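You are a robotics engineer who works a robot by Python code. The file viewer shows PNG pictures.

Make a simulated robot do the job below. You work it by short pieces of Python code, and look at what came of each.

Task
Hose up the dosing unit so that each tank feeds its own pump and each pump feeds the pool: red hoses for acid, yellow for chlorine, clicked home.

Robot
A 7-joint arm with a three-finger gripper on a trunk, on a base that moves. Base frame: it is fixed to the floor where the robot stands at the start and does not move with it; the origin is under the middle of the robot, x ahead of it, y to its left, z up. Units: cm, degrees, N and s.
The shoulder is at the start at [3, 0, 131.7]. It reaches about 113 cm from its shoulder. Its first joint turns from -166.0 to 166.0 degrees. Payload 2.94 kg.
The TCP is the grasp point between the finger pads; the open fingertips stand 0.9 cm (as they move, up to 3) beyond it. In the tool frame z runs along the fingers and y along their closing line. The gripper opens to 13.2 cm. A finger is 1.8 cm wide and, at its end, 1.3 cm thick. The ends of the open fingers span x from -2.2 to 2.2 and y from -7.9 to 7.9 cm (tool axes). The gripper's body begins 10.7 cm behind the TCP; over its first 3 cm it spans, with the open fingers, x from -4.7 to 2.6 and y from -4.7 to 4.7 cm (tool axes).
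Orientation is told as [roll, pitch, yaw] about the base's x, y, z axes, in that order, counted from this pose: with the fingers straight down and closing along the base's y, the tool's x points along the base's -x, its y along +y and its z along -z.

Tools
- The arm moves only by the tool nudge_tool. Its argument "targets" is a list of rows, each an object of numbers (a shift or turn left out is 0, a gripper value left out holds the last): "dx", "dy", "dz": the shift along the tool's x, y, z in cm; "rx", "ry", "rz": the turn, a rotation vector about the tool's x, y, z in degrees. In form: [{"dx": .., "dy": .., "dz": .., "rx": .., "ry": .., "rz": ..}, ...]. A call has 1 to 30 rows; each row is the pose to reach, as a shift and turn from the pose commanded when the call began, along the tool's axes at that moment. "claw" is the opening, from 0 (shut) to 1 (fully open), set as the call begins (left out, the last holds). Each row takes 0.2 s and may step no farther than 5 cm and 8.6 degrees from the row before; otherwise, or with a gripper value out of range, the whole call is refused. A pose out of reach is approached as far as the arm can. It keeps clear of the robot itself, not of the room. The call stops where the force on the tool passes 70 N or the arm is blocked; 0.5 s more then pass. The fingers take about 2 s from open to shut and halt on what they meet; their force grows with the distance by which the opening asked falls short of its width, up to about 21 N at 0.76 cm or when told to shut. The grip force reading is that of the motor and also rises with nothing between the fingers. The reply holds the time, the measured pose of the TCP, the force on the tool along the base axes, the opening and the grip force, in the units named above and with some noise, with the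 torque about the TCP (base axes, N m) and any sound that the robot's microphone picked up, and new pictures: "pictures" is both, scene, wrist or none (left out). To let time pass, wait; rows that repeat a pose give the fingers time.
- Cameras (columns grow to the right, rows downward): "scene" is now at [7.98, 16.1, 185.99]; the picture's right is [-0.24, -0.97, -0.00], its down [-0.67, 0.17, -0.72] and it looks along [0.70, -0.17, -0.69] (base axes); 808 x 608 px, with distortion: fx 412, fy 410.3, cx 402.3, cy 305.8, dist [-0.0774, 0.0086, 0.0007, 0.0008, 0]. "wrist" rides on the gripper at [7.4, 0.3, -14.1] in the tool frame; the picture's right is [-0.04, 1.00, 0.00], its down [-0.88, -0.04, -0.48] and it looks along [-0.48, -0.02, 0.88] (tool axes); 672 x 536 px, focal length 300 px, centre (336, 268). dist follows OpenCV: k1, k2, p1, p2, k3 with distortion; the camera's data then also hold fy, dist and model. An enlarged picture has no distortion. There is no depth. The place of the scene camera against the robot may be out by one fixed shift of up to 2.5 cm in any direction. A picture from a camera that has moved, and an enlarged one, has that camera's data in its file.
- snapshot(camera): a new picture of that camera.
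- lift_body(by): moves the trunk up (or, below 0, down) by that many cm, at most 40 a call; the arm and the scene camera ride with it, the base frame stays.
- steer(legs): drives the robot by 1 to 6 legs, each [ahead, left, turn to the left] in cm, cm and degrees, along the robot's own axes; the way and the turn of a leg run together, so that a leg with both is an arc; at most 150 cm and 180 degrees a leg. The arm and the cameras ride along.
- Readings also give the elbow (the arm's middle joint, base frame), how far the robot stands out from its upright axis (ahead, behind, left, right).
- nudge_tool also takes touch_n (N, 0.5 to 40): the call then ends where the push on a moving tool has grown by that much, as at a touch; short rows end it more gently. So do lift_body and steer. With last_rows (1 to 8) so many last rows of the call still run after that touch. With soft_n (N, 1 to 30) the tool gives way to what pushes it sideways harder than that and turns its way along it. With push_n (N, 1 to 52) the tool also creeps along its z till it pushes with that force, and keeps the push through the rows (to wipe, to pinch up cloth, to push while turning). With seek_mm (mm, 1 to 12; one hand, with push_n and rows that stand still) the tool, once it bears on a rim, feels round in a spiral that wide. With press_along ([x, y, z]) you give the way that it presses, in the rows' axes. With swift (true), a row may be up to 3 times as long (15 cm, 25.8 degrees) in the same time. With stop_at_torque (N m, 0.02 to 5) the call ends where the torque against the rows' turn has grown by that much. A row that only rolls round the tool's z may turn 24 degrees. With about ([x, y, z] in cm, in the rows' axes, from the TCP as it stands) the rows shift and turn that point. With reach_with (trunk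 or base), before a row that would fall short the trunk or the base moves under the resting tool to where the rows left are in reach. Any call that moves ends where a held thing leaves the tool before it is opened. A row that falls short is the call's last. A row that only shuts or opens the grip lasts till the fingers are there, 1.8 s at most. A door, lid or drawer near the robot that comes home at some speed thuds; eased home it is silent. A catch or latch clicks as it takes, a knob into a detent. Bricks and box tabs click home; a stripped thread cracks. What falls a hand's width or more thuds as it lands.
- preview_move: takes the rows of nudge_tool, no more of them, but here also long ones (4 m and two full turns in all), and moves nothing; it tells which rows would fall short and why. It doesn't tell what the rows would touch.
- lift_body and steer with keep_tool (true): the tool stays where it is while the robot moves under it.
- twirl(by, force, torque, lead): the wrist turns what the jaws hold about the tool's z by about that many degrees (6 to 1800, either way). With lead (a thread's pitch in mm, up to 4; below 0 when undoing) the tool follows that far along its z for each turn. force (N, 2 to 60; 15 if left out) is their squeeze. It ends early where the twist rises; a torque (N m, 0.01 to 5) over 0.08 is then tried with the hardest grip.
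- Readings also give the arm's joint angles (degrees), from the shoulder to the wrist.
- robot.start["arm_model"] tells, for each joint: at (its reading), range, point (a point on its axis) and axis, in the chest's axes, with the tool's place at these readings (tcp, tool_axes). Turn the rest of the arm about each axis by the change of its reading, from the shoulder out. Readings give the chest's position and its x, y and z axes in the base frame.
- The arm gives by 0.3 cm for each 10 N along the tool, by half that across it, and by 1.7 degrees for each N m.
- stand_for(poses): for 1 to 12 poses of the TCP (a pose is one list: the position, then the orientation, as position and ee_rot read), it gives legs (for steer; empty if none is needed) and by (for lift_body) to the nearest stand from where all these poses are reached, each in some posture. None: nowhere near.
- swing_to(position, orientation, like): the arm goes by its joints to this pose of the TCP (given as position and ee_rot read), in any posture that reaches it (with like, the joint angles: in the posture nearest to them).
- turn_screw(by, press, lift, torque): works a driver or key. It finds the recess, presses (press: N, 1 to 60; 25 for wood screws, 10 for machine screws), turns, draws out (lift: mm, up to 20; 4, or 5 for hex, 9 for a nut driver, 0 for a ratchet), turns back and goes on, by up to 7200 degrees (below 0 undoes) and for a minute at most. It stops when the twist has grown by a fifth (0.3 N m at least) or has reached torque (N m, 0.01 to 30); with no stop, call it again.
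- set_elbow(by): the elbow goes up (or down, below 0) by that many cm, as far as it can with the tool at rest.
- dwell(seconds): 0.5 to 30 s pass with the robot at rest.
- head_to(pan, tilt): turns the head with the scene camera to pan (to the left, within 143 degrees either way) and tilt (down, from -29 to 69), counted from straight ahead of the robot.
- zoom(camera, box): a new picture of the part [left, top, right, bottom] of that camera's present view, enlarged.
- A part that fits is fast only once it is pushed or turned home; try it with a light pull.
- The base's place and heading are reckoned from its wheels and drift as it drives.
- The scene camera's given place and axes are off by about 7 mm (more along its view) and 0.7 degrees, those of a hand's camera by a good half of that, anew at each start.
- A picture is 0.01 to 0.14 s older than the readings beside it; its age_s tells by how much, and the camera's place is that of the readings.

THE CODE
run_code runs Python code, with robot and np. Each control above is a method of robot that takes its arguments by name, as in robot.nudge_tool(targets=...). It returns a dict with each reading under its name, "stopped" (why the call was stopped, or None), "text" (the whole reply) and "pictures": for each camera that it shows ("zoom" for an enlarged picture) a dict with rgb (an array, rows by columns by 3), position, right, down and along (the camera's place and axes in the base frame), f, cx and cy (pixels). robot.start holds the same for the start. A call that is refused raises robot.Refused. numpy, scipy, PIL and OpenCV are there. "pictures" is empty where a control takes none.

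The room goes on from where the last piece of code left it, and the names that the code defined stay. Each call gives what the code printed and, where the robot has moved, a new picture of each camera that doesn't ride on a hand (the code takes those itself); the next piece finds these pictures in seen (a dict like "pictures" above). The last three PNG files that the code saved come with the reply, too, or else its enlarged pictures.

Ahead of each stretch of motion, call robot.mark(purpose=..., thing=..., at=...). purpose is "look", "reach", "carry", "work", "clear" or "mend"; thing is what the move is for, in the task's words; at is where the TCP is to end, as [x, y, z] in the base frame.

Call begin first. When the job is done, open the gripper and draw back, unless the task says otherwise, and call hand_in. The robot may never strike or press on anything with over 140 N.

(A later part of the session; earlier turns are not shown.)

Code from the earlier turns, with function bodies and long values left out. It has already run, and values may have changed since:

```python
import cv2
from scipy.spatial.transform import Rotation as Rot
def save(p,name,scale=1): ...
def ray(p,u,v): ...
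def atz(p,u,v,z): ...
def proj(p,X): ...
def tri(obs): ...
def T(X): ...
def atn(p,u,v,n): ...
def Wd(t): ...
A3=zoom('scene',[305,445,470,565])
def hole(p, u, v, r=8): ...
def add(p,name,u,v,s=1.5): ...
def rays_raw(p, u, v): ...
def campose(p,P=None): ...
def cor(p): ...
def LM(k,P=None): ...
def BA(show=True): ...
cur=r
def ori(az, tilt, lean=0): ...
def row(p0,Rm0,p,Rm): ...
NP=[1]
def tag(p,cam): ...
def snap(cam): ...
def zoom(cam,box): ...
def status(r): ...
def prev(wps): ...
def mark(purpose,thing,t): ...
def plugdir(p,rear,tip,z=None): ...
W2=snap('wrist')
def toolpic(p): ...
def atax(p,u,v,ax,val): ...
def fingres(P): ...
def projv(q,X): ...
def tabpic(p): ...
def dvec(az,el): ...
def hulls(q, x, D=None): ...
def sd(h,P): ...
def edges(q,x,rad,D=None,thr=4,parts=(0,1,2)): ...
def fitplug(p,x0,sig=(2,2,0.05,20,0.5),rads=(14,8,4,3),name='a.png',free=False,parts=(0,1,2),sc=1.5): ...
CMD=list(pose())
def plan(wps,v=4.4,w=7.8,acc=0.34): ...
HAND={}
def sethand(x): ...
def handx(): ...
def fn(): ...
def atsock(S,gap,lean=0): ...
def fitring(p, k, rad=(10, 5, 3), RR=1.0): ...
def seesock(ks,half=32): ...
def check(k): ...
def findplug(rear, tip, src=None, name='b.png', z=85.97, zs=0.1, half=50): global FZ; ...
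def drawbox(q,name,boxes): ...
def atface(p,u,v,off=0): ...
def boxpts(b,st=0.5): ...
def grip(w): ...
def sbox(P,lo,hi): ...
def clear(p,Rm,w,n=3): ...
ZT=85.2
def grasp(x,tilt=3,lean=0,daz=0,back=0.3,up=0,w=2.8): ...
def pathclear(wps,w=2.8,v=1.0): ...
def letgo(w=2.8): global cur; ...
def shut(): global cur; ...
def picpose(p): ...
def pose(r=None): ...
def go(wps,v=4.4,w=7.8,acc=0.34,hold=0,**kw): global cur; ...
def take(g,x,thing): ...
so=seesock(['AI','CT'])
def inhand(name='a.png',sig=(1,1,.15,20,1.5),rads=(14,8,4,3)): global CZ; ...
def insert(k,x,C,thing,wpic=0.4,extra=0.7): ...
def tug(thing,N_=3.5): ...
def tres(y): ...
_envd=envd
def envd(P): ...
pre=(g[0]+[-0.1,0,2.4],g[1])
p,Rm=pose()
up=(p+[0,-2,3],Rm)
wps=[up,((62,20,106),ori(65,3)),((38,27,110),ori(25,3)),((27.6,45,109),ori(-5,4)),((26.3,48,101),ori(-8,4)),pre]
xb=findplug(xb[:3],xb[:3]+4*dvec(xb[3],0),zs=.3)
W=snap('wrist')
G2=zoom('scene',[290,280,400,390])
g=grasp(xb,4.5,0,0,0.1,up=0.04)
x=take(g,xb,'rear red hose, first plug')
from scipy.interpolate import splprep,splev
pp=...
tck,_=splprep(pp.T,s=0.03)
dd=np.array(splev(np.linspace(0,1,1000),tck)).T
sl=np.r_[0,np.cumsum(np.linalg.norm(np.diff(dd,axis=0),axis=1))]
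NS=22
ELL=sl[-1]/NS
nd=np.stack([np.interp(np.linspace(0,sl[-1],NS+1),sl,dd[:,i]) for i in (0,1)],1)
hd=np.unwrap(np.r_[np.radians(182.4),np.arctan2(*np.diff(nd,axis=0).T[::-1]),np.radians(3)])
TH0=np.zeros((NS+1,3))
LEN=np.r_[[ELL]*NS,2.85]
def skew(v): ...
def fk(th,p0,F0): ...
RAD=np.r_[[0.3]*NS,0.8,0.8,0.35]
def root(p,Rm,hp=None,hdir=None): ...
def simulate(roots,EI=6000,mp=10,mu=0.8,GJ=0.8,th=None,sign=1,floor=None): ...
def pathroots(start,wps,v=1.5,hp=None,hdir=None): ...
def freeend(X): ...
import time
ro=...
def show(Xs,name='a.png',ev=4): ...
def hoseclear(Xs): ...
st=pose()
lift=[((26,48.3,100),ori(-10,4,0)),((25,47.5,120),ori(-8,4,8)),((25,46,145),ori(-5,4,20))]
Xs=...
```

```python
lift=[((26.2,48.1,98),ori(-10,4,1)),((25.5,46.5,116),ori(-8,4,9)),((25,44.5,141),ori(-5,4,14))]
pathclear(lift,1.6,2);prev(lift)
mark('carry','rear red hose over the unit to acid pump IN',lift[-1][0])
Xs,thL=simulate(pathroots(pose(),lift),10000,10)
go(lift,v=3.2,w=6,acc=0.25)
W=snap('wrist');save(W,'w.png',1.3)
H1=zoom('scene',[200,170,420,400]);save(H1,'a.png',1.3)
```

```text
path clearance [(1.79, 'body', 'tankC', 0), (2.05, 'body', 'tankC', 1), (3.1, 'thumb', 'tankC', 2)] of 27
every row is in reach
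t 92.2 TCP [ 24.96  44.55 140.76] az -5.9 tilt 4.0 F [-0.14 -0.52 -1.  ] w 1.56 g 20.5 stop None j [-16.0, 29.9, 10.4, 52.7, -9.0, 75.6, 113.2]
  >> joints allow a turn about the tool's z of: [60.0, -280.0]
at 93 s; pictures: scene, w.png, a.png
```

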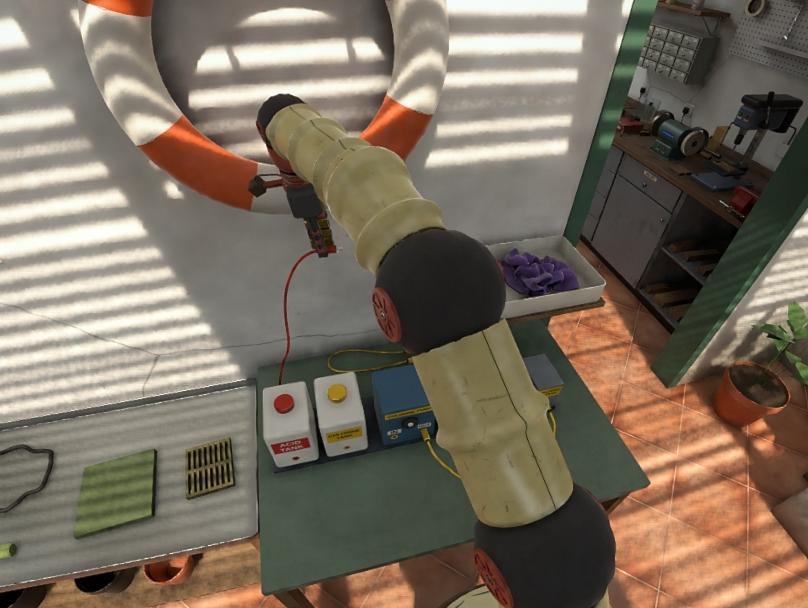

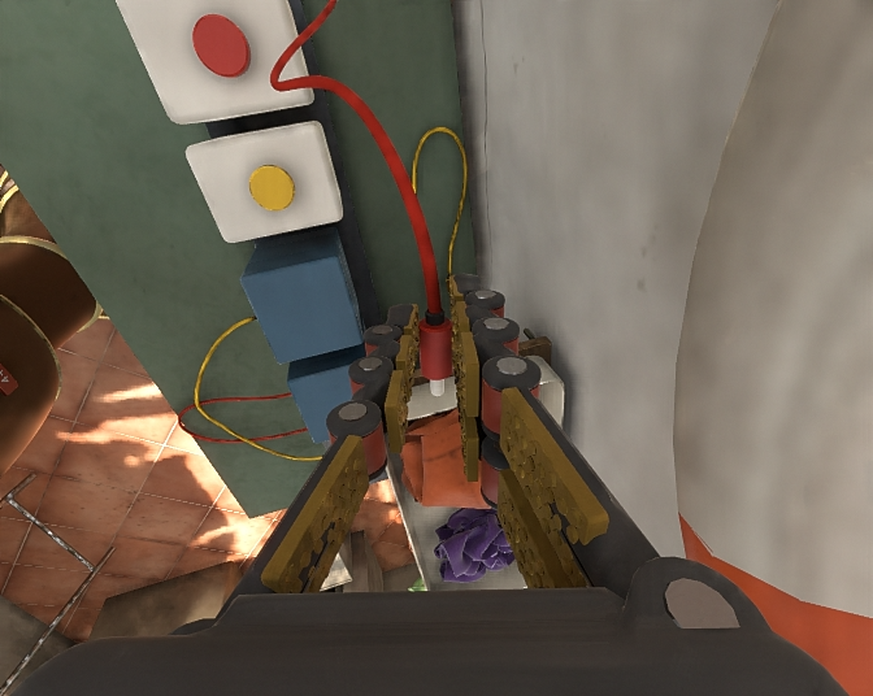

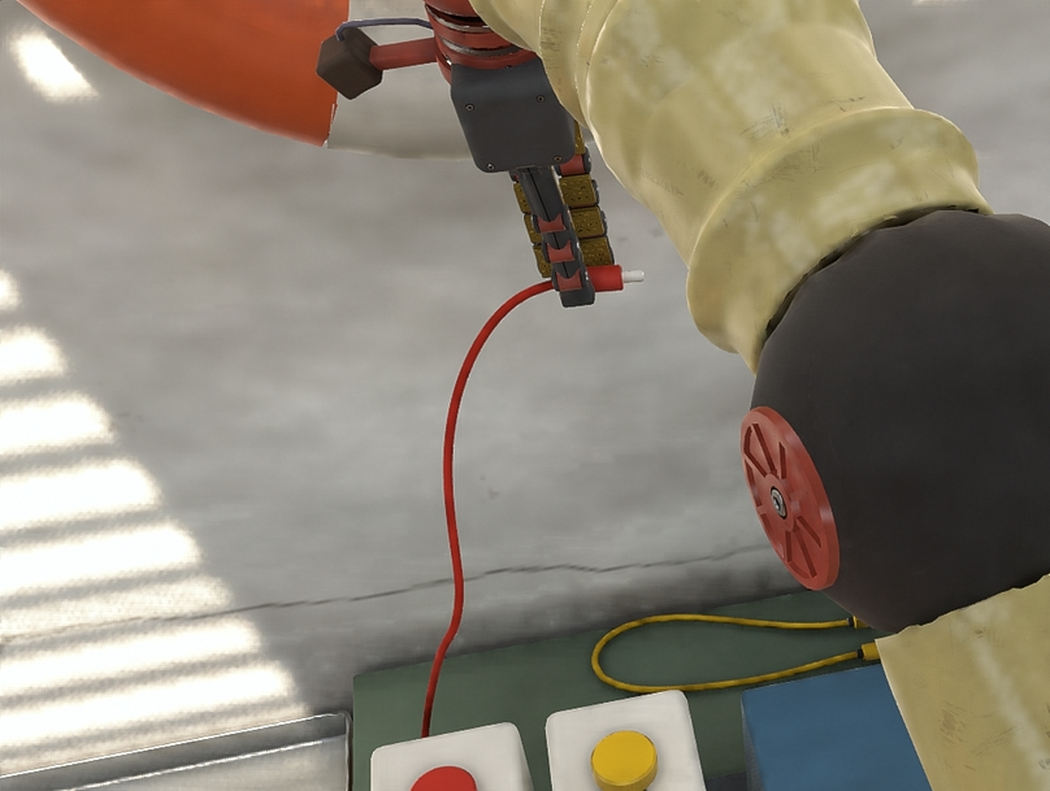

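```python
cur=robot.dwell(seconds=1.0);NP[0]+=1;status(cur)
W=snap('wrist');save(W,'w.png',1.3)
H1=zoom('scene',[200,200,420,430]);save(H1,'a.png',1.3)
```

```text
t 97.0 TCP [ 24.96  44.57 140.75] az -5.9 tilt 4.0 F [ 0.12  0.16 -1.  ] w 1.56 g 21.1 stop None j [-16.0, 29.9, 10.4, 52.6, -9.1, 75.6, 113.2]
  >> mean force: [0.07, 0.04, -0.47]
at 98 s; pictures: scene, w.png, a.png
```

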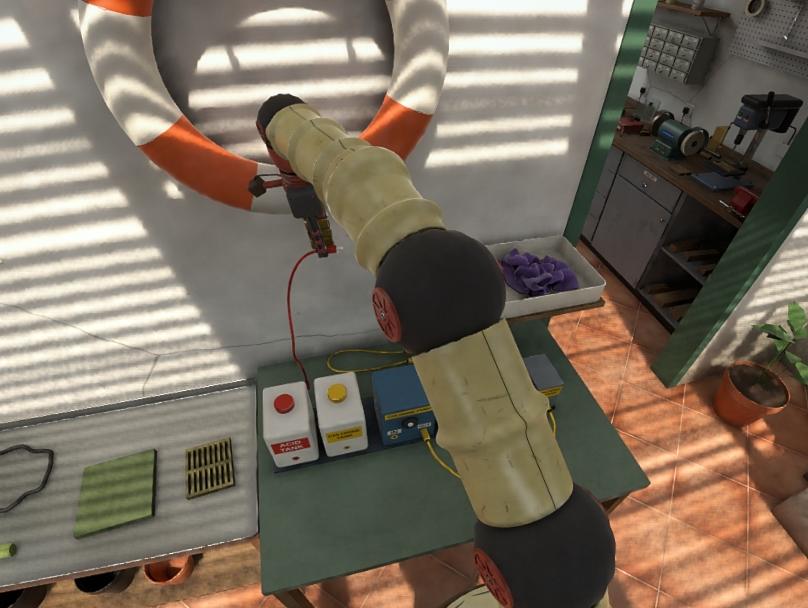

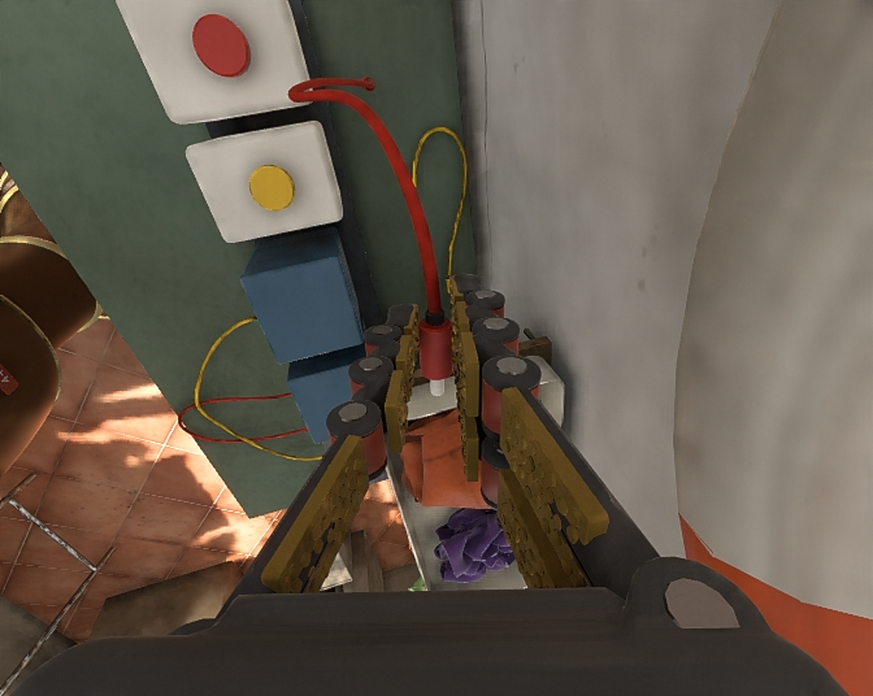

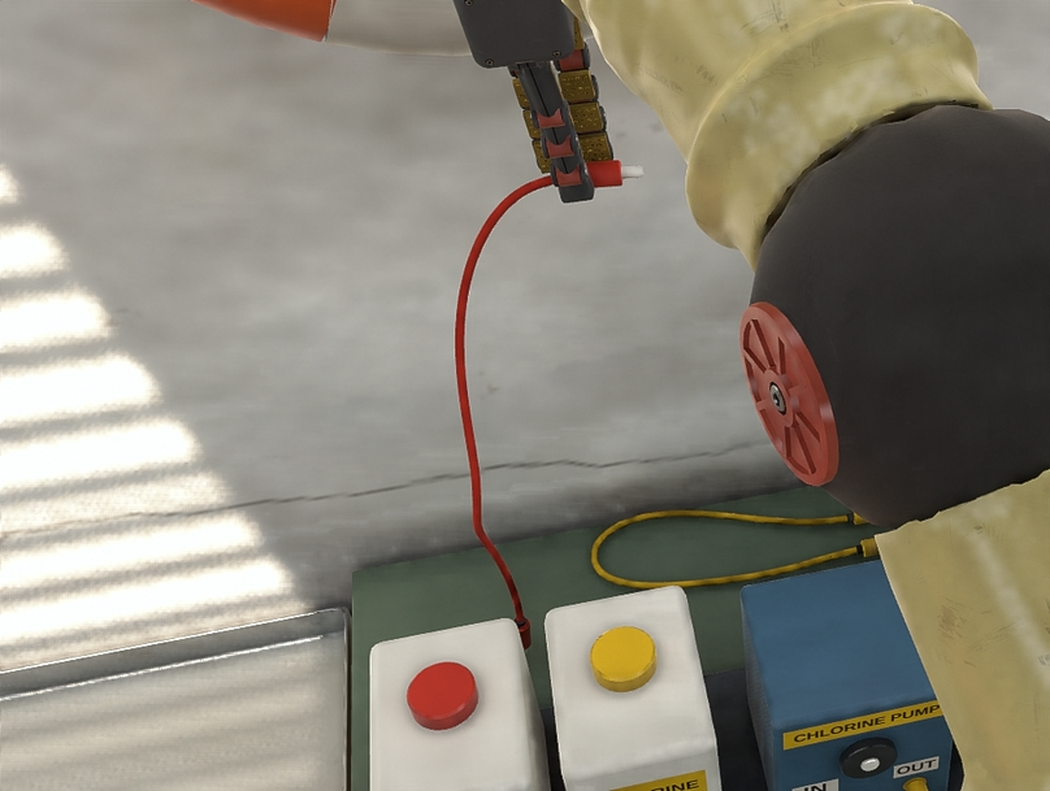

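```python
qw,qs=tabpic(W),tabpic(H1)
print(tri([(qw,369/1.3,84/1.3),(qs,521/1.3,625/1.3)]),tri([(qw,293/1.3,94/1.3),(qs,477/1.3,500/1.3)]))
ow=np.array([(430,270),(418,215),(392,150),(360,106),(325,95),(295,95),(310,83),(345,81),(369,84)])/1.3
os_=np.array([(520,190),(485,225),(465,290),(460,360),(470,440),(478,520),(500,560),(515,595),(521,625)])/1.3
def pd(P,L):
    a,b=L[:-1],L[1:];t=np.clip(((P[:,None]-a)*(b-a)).sum(2)/((b-a)**2).sum(1),0,1);return np.linalg.norm(P[:,None]-a-t[...,None]*(b-a),axis=2).min(1)
rl=pathroots(st,lift[:-1]+[pose()],v=3)+[root(*pose())]*6
for EI,mp in ((3000,20),(5000,40),(8000,60),(8000,100),(12000,100),(15000,150),(20000,200)):
    Xs,th=simulate(rl,EI,mp,mu=.4);X=Xs[-1]
    print(EI,mp,freeend(X),X[11],'err',pd(ow,projv(qw,X)).mean().round(1),pd(os_,projv(qs,X)).mean().round(1))
    for mu in (.2,.4): print('    ',mu,freeend(simulate(ro,EI,mp,mu=mu)[0][-1]))
```

```text
(array([14.48, 48.78, 90.69]), [0.04360822825906538, 0.043608228259066226]) (array([ 15.07,  40.3 , 116.45]), [0.12160137899432405, 0.12160137899432881])
3000 20 [ 18.37  50.43  90.09 106.92 -87.64] [ 14.93  39.54 114.81] err 7.5 20.6
     0.2 [ 51.62  22.81  85.93 120.77   1.37]
     0.4 [ 50.38  23.17  85.93 120.25   1.37]
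5000 40 [ 17.66  49.64  91.45 105.62 -87.05] [ 11.91  39.73 116.07] err 6.4 16.8
     0.2 [ 52.06  21.81  85.91 123.12   1.26]
     0.4 [ 49.18  21.69  85.91 126.41   1.24]
8000 60 [ 17.06  49.52  93.88  78.28 -84.45] [  8.35  40.94 117.98] err 10.2 18.0
     0.2 [ 53.55  21.34  85.9  122.33   0.76]
     0.4 [ 50.75  21.54  85.9  124.73   0.76]
8000 100 [  16.91   48.01   90.18 -153.39  -87.11] [ 12.92  39.43 115.71] err 6.4 14.3
     0.2 [ 51.35  21.28  85.85 125.73   0.59]
     0.4 [ 47.58  20.9   85.85 130.58   0.65]
12000 100 [ 16.26  49.05  94.44  81.94 -84.9 ] [  7.29  41.41 118.72] err 12.0 18.1
     0.2 [ 53.13  20.94  85.87 124.53   0.11]
     0.4 [ 49.82  21.07  85.87 128.16   0.04]
15000 150 [ 15.93  48.49  93.25 112.94 -86.66] [  8.34  40.75 118.04] err 10.2 15.0
     0.2 [ 52.21  20.83  85.82 126.39  -0.33]
     0.4 [ 48.46  20.73  85.82 131.26  -0.37]
20000 200 [ 15.61  48.45  93.83 106.42 -86.33] [  7.55  41.14 118.57] err 11.4 15.9
     0.2 [ 53.45  20.46  85.77 125.53  -0.86]
     0.4 [ 49.54  20.83  85.77 129.92  -0.92]
at 98 s; pictures: none, as the robot has not moved
```

```python
MOD=[(4000,33,.15),(3000,22,.25),(6000,60,.3),(4000,33,.6)]
THS=[simulate(rl,*m)[1] for m in MOD]
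cross=[((26,43.5,156),ori(-3,6,22)),((30,37,162.5),ori(5,8,24)),((36,22,162.5),ori(15,6,14)),((38,16,154),ori(20,4,4)),((38,16,142),ori(22,4,0))]
e=atsock('AI',0.4)
lay=[((38,14,134),ori(26,4)),((39,12,122),ori(42,4)),((44,14,110),ori(66,4)),((51,19.5,101),ori(86,4)),((52.7,21.6,95),ori(91,4)),e]
pathclear(cross+lay,1.6,2);prev(cross+lay)
rc=pathroots(pose(),cross,2.5);rc+=rc[-1:]*4;ra=pathroots(cross[-1],lay+[atsock('AI',-1.3)],1.2)
for m,th in list(zip(MOD,THS))[::-1]:
    Xs,th2=simulate(rc+ra,*m,th=th);print(m,'hang',freeend(Xs[len(rc)]),'end',freeend(Xs[-1]),'bend',Xs[-1][11],hoseclear(Xs[:-8]))
show(Xs,ev=5)
```

```text
path clearance [(1.84, 'side', 'pumpA', 62), (2.91, 'front', 'pumpA', 61), (3.5, 'front', 'pumpA', 60)] of 63
every row is in reach
(4000, 33, 0.6) hang [ 30.4   16.74  91.88 147.38 -88.29] end [ 32.74  13.73  85.93 144.16   0.75] bend [53.07 -2.22 84.76] [(4.0, 'capC', 13), (4.8, 'tankA', 0), (5.2, 'tankC', 0), (6.9, 'plate', 0)]
(6000, 60, 0.3) hang [ 29.96  15.66  92.3  179.74 -88.12] end [ 32.45  13.85  85.91 150.54   0.49] bend [53.26 -2.05 84.74] [(4.3, 'capC', 13), (4.9, 'tankA', 0), (5.4, 'tankC', 0), (6.0, 'plate', 0)]
(3000, 22, 0.25) hang [ 30.69  17.42  91.19 144.86 -88.57] end [ 32.93  21.19  85.93 130.84   1.37] bend [46.84 -1.02 85.18] [(1.4, 'plate', 58), (2.7, 'pumpC', 57), (2.7, 'tankC', 71), (3.4, 'capC', 13)]
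(4000, 33, 0.15) hang [ 30.4   16.74  91.88 147.38 -88.29] end [ 34.48  21.19  85.91 129.99   1.45] bend [48.09 -1.18 85.15] [(1.4, 'plate', 60), (2.1, 'pumpC', 59), (3.5, 'tankC', 69), (4.0, 'capC', 13)]
at 98 s; pictures: scene, a.png
```

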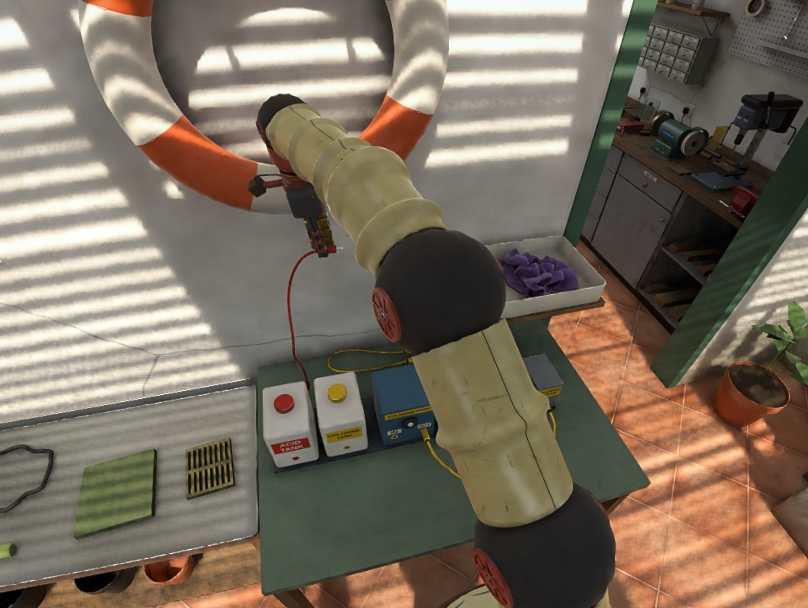

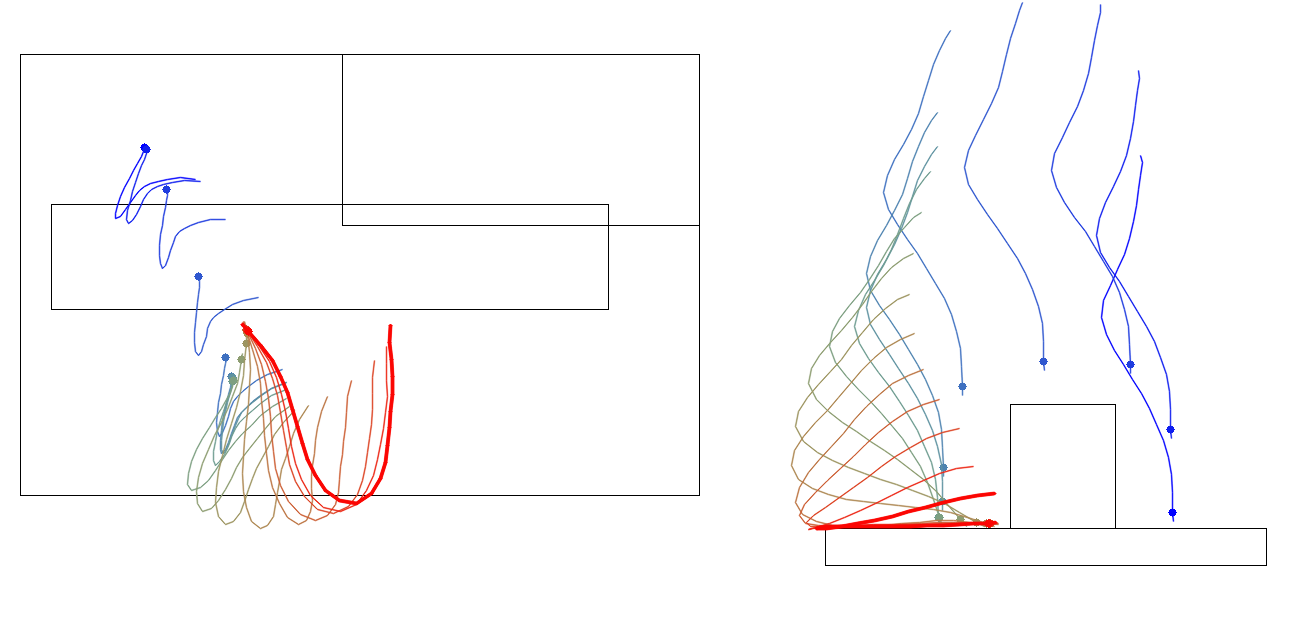

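```python
mark('carry','rear red hose over the unit to acid pump IN',cross[-1][0])
go(cross,v=3.0,w=6,acc=0.15)
W=snap('wrist');H1=zoom('scene',[230,250,500,560]);save(W,'w.png',1.3);save(H1,'a.png',1.3)
```

```text
t 103.8 TCP [ 37.83  15.97 142.34] az 21.9 tilt 4.1 F [ 0.22  0.96 -0.8 ] w 1.56 g 20.6 stop None j [-7.8, -9.7, 19.1, 94.6, -4.1, 74.8, 77.3]
  >> joints allow a turn about the tool's z of: [90.0, -240.0]
at 104 s; pictures: scene, w.png, a.png
```

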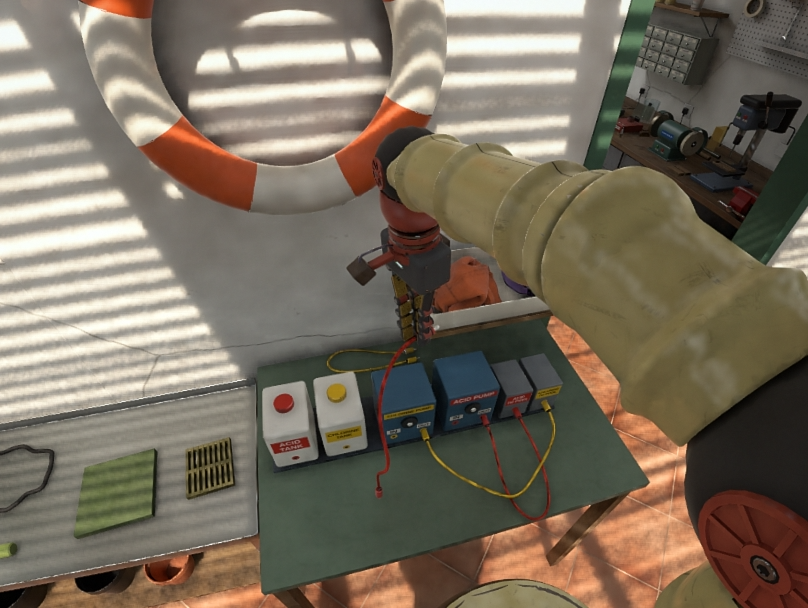

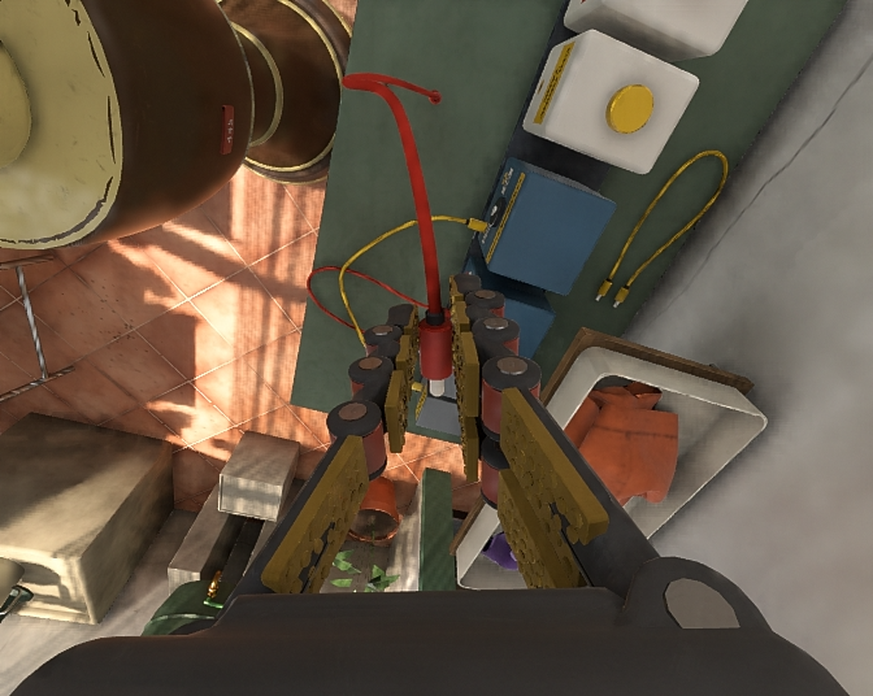

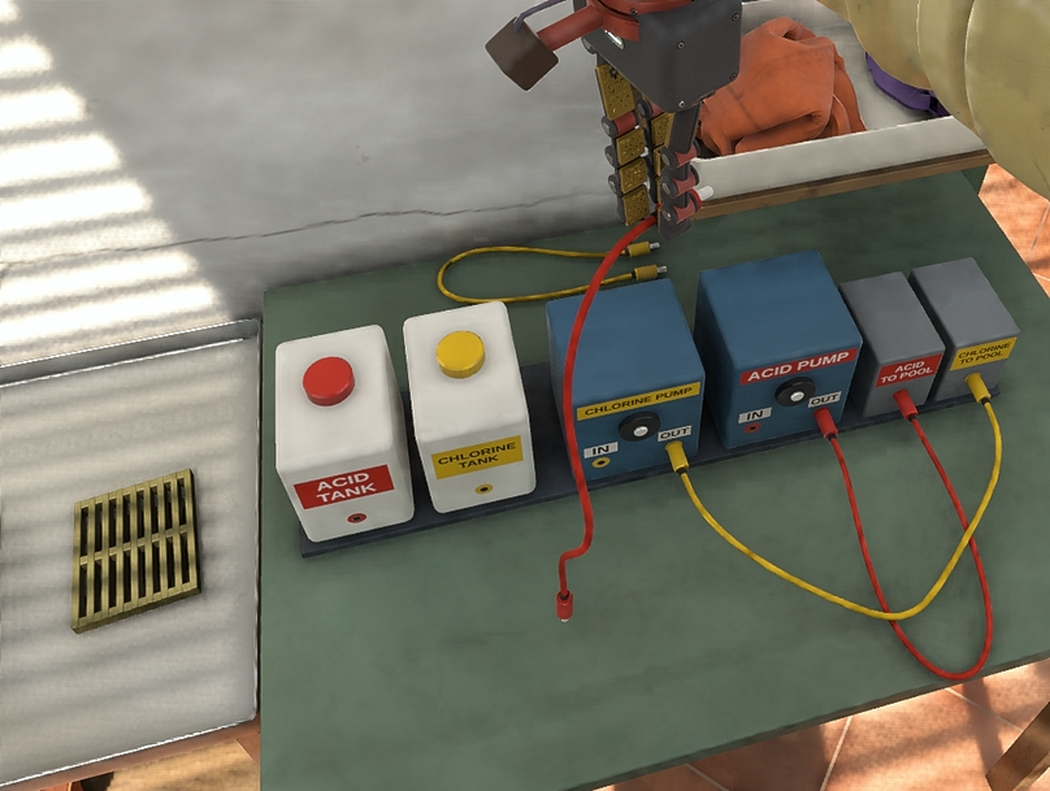

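```python
print(tri([(tabpic(W),435/1.3,96/1.3),(tabpic(H1),564/1.3,596/1.3)]))
x=inhand(None)
e=atsock('AI',0.45)
lay=[((38,14.5,134),ori(26,4)),((39,13,122),ori(42,4)),((44,15,110),ori(66,4)),((51,19.5,101),ori(86,4)),((52.7,21.4,95),ori(91,4)),e]
mark('carry','rear red hose to acid pump IN',e[0])
go(lay,v=2.8,w=6,acc=0.25)
x,C=check('AI')
W=snap('wrist');save(W,'w.png',1.3)
```

```text
(array([29.15, 12.84, 92.89]), [0.05276974243941722, 0.05276974243941628])
in hand [0.03 0.07 2.25] yaw -0.9 pitch 3.5
t 111.8 TCP [53.01 22.7  92.1 ] az 91.8 tilt 3.8 F [-0.3  0.6  0.2] w 1.56 g 21.3 stop None j [12.1, 24.6, 45.2, 88.0, 4.1, 18.4, -17.4]
  >> joints allow a turn about the tool's z of: [190.0, -150.0]
in hand [0.03 0.04 2.29] yaw -1.2 pitch 3.4
plug [52.95 22.82 89.81 90.62  0.34] sock [52.89 27.13 90.13] r 0.952 n 91 model [52.81 27.13 90.16]
tip-sock: side 0.01 depth -0.16 up -0.29
at 112 s; pictures: scene, a.png, w.png
```

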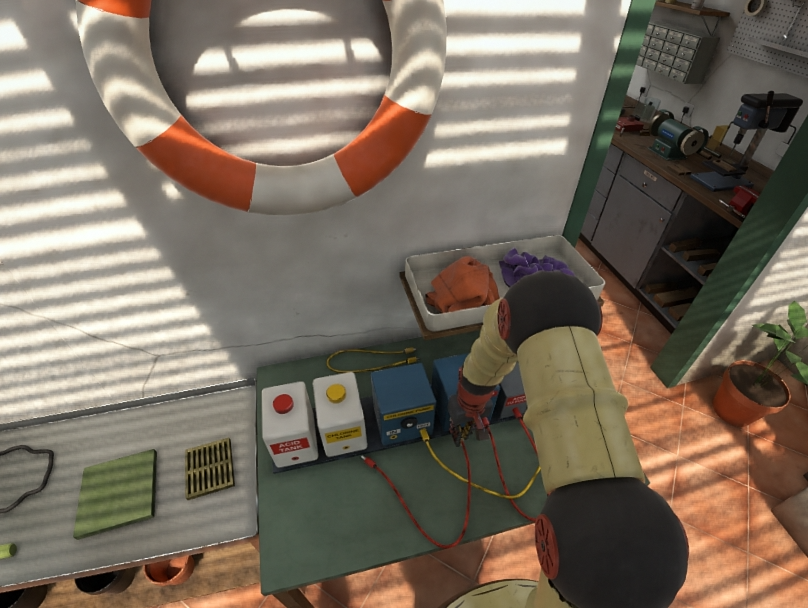

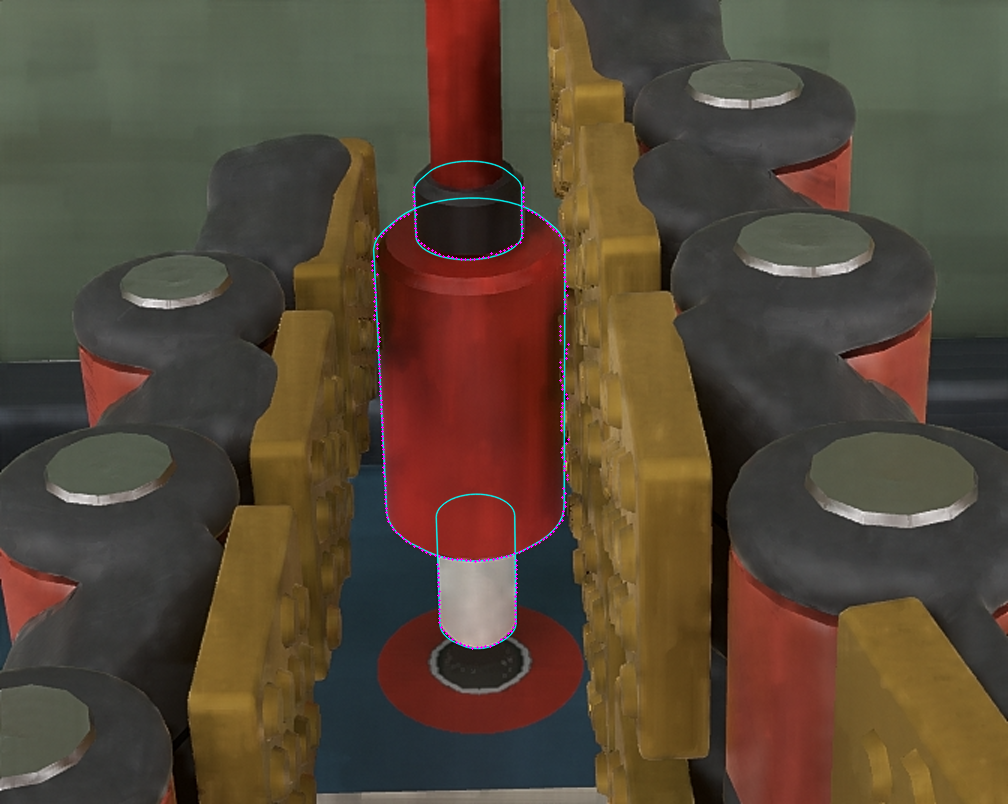

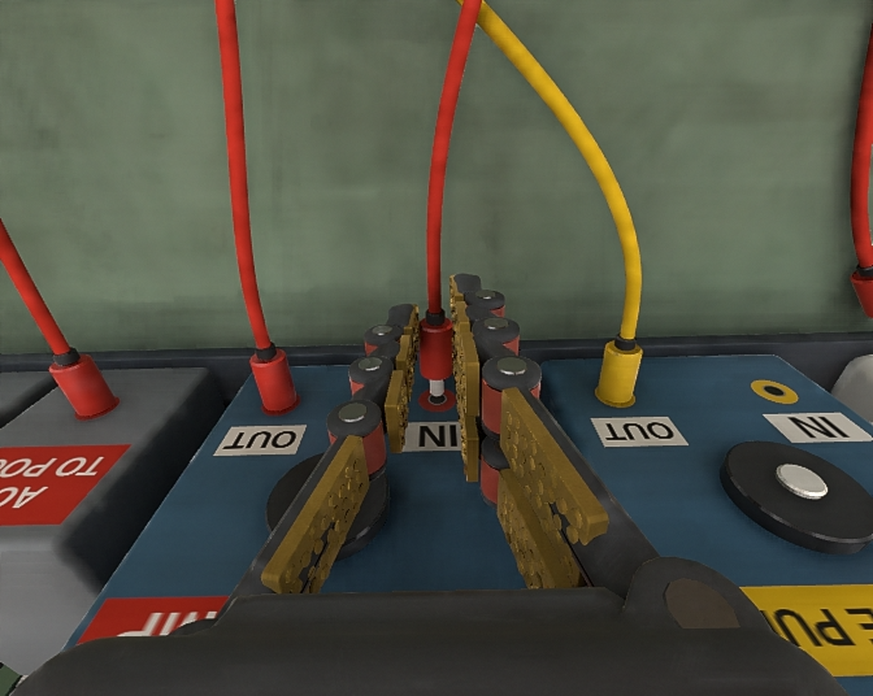

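```python
if insert('AI',x,C,'rear red hose into acid pump IN',wpic=0.2): tug('light pull on the red plug in acid pump IN',2.5)
F1=zoom('scene',[330,425,420,495]);save(F1,'c.png')
```

```text
gap 0.12067840993045963 corr [-0.01 -0.    0.34] zpic 90.26480802057416
t 114.1 TCP [52.96 24.26 92.38] az 92.2 tilt 2.8 F [  1.24 -12.25   2.6 ] w 1.56 g 20.7 stop None j [11.5, 26.7, 43.5, 85.3, 2.8, 21.7, -15.9]
  >> joints allow a turn about the tool's z of: [180.0, -150.0]
  >> heard: snap
t 115.4 TCP [52.98 24.2  92.41] az 92.4 tilt 3.8 F [-0.62  3.7  -1.1 ] w 1.56 g 20.5 stop None j [11.8, 25.6, 44.2, 86.4, 3.7, 19.9, -17.3]
  >> joints allow a turn about the tool's z of: [180.0, -150.0]
moved -0.05690855319962335
at 115 s; pictures: scene, a.png, b.png, c.png
```

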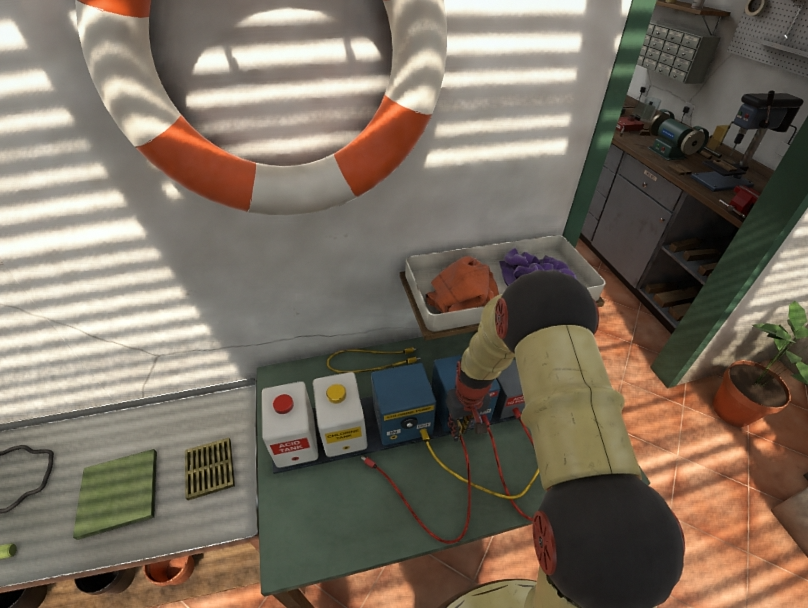

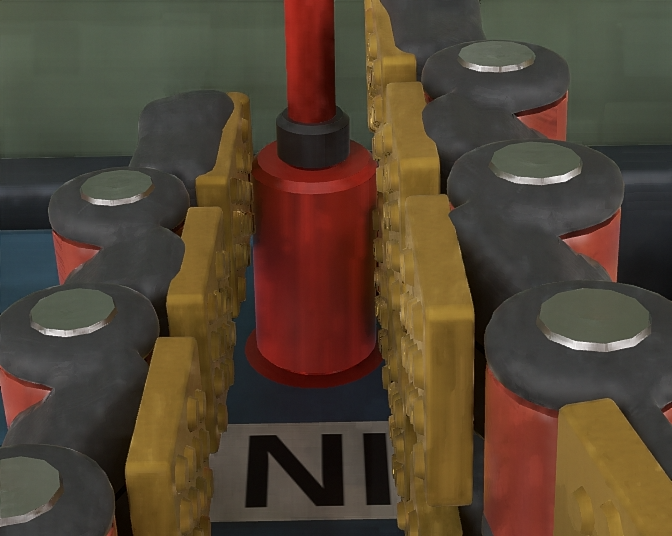

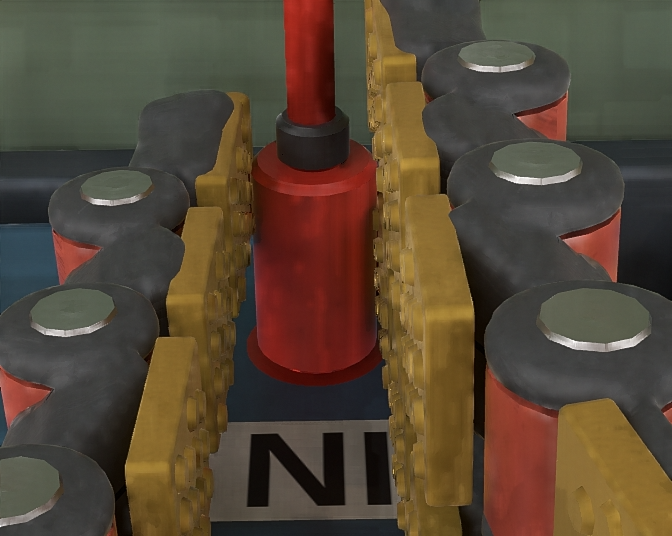

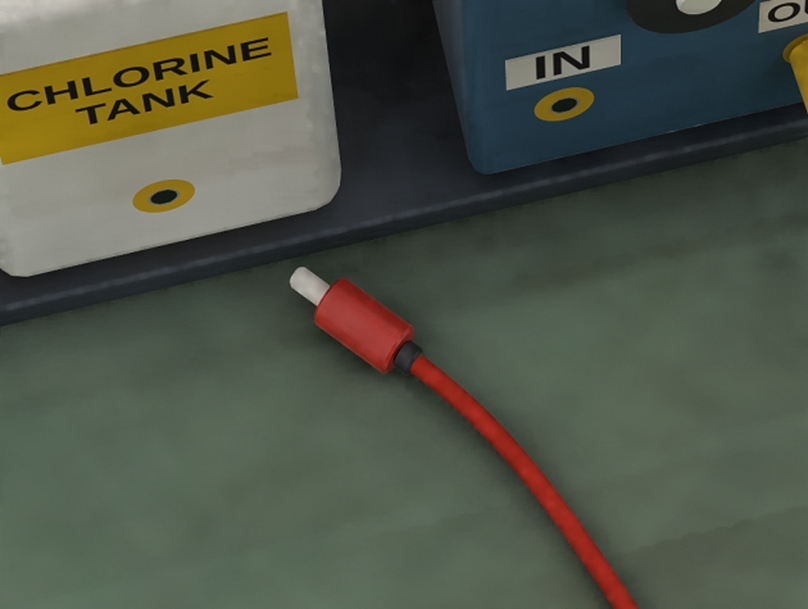

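```python
a,b,az,L=plugdir(F1,(400,351),(295,274),86.0)
xr=fitplug(F1,np.r_[a,az,0],sig=(2,2,.05,20,.5),name=None,rads=(6,4,3));print(xr)
print(atface(F1,163,195),atface(F1,564,104))
for tilt,lean,daz in [(3,0,0),(4,0,-8),(5,0,-10),(5,0,-15),(5,1,-10)]:
    g=grasp(xr,tilt,lean,daz,0.1);print(tilt,lean,daz,g[0],clear(*g,3.0))
```

```text
[ 29.47  22.11  86.   131.22   0.07]
[23.15 26.56 90.2 ] [35.67 26.8  90.12]
3 0 0 [29.48 22.1  88.06] [(0.43, 'side', 'tankC'), (0.86, 'body', 'pumpC'), (1.29, 'thumb', 'pumpC')]
4 0 -8 [29.41 22.   88.1 ] [(0.54, 'side', 'tankC'), (0.78, 'body', 'pumpC'), (1.76, 'thumb', 'plate')]
5 0 -10 [29.41 21.95 88.13] [(0.76, 'side', 'tankC'), (0.97, 'body', 'pumpC'), (1.84, 'thumb', 'plate')]
5 0 -15 [29.35 21.92 88.13] [(0.84, 'side', 'tankC'), (1.26, 'body', 'pumpC'), (2.04, 'thumb', 'plate')]
5 1 -10 [29.44 21.98 88.11] [(0.69, 'side', 'tankC'), (0.82, 'body', 'pumpC'), (1.84, 'thumb', 'plate')]
at 115 s; pictures: none, as the robot has not moved
```

```python
g=grasp(xr,5,0,-10,0.1);pre=(g[0]+[0.15,-0.4,2.0],g[1])
p,Rm=pose();up=(p+[0,-2,3],Rm)
wps=[up,((43,21,96.5),ori(104,4)),((32,21.2,94),ori(119,5)),pre];pathclear(wps)
mark('clear','red plug in acid pump IN',up[0]);letgo(2.9)
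mark('reach','rear red hose, second plug',pre[0])
go(wps,v=3,w=6)
xr=findplug(xr[:3],xr[:3]+4*dvec(xr[3],0),zs=.3)
```

```text
path clearance [(1.19, 'side', 'tankC', 29), (1.29, 'front', 'pumpA', 0), (1.45, 'body', 'pumpC', 28)] of 30
t 117.2 TCP [52.94 24.21 92.36] az 92.4 tilt 3.8 F [-0.34  0.38  0.  ] w 2.99 g 0.0 stop None j [11.7, 25.8, 44.1, 86.2, 3.6, 20.0, -17.0]
  >> mean force: [0.12, -0.31, -0.34]
  >> joints allow a turn about the tool's z of: [180.0, -150.0]
t 120.7 TCP [29.76 21.26 89.98] az 120.9 tilt 4.9 F [-0.2 -0.6  1. ] w 2.99 g 0.2 stop None j [-13.2, 25.6, 47.0, 87.8, 5.8, 14.7, -23.0]
  >> joints allow a turn about the tool's z of: [190.0, -150.0]
plug [ 29.71  21.95  86.07 132.47   2.65]
at 121 s; pictures: scene, b.png
```

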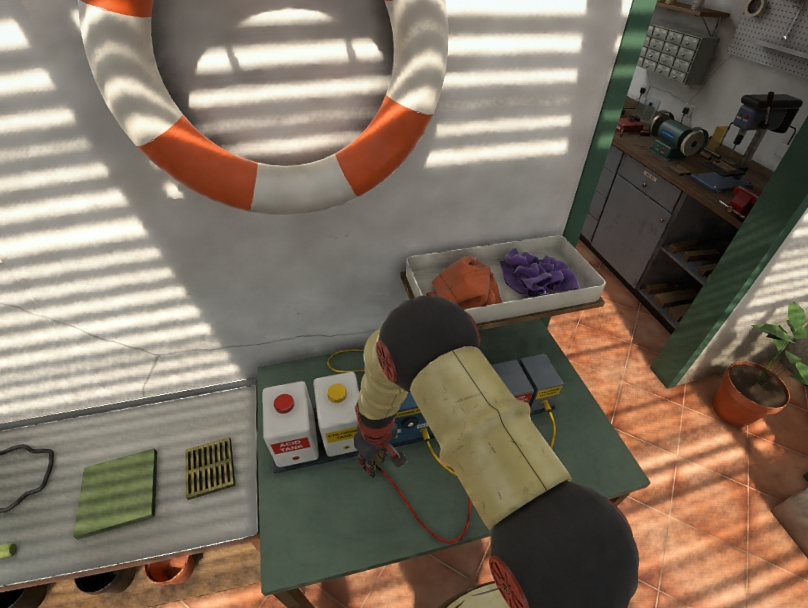

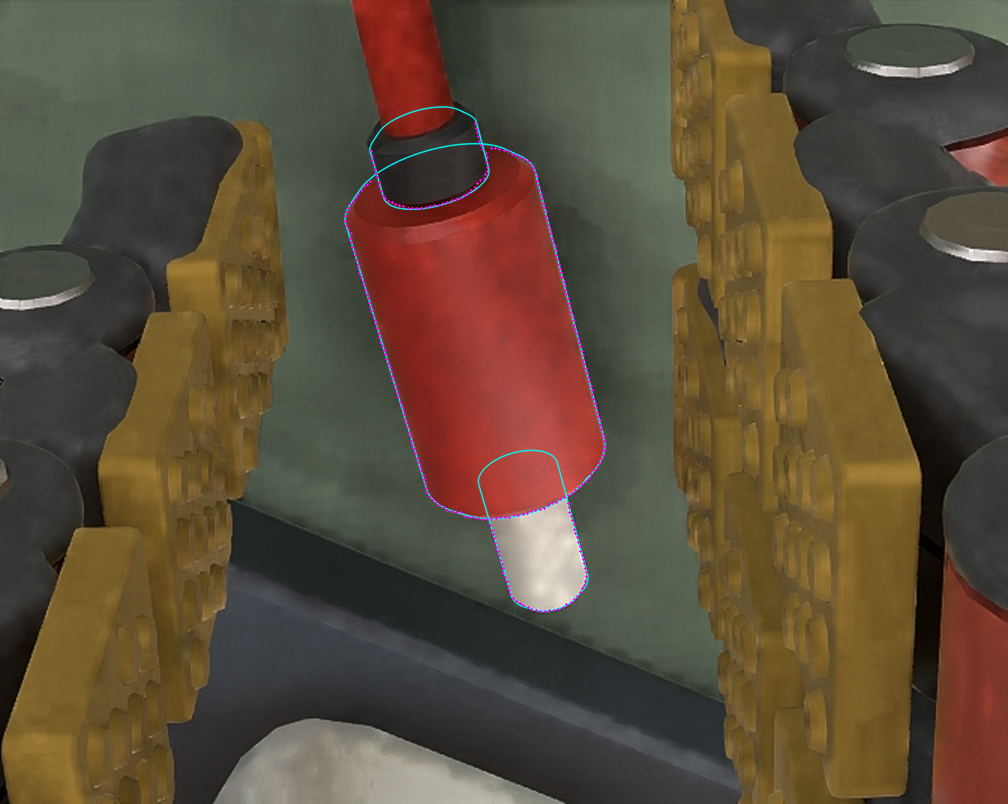

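```python
g=grasp(xr,5,0,-10,0.1);print(clear(*g,3.0))
x=take(g,xr,'rear red hose, second plug');print(x)
if 1.5<cur['gripper_width']<1.65:
    e=atsock('AT',0.5)
    wps=[((28.8,21,90.8),ori(120,5)),((20,20.2,92.4),ori(108,4)),((11.2,20.6,92.4),ori(93,3)),e];pathclear(wps,1.6);print(clear(*atsock('AT',-1.3),2.7))
    mark('carry','rear red hose to ACID TANK',e[0])
    go(wps,v=2.6,w=6)
    x,C=check('AT')
    W=snap('wrist');save(W,'w.png',1.3)
```

```text
[(0.95, 'side', 'tankC'), (1.02, 'body', 'pumpC'), (1.95, 'thumb', 'plate')]
t 121.7 TCP [29.3  21.87 88.08] az 122.4 tilt 4.7 F [ 0.52 -0.14  0.1 ] w 2.99 g 0.0 stop None j [-13.3, 28.4, 47.1, 85.5, 5.9, 14.3, -24.5]
  >> joints allow a turn about the tool's z of: [200.0, -150.0]
t 122.9 TCP [29.31 21.85 88.08] az 122.4 tilt 4.6 F [-0.28 -0.54  0.5 ] w 1.53 g 21.6 stop None j [-13.4, 28.4, 47.0, 85.5, 5.7, 14.4, -24.2]
  >> mean force: [0.13, -0.01, 0.0]
  >> joints allow a turn about the tool's z of: [200.0, -150.0]
expected [0.29 0.   2.  ] 1.8774780851214055
in hand [0.14 0.03 2.2 ] yaw -0.3 pitch -0.1
[ 29.26  21.87  85.88 122.08   4.7 ]
path clearance [(1.14, 'side', 'tankC', 0), (1.42, 'side', 'tankC', 1), (1.88, 'side', 'tankC', 2)] of 23
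[(0.39, 'front', 'tankA'), (1.05, 'body', 'tankA'), (1.65, 'thumb', 'tankA')]
t 125.5 TCP [10.44 21.79 92.5 ] az 91.3 tilt -0.4 F [ 0.24  0.82 -0.1 ] w 1.53 g 21.0 stop None j [-31.5, 34.6, 37.8, 76.1, 0.7, 31.5, 29.9]
  >> joints allow a turn about the tool's z of: [140.0, -200.0]
in hand [0.11 0.03 2.26] yaw -0.3 pitch -0.4
plug [10.4  21.66 90.25 90.99 -0.02] sock [10.32 26.31 90.15] r 0.943 n 105 model [10.28 26.31 90.16]
tip-sock: side 0.00 depth -0.50 up 0.10
at 126 s; pictures: scene, a.png, w.png
```

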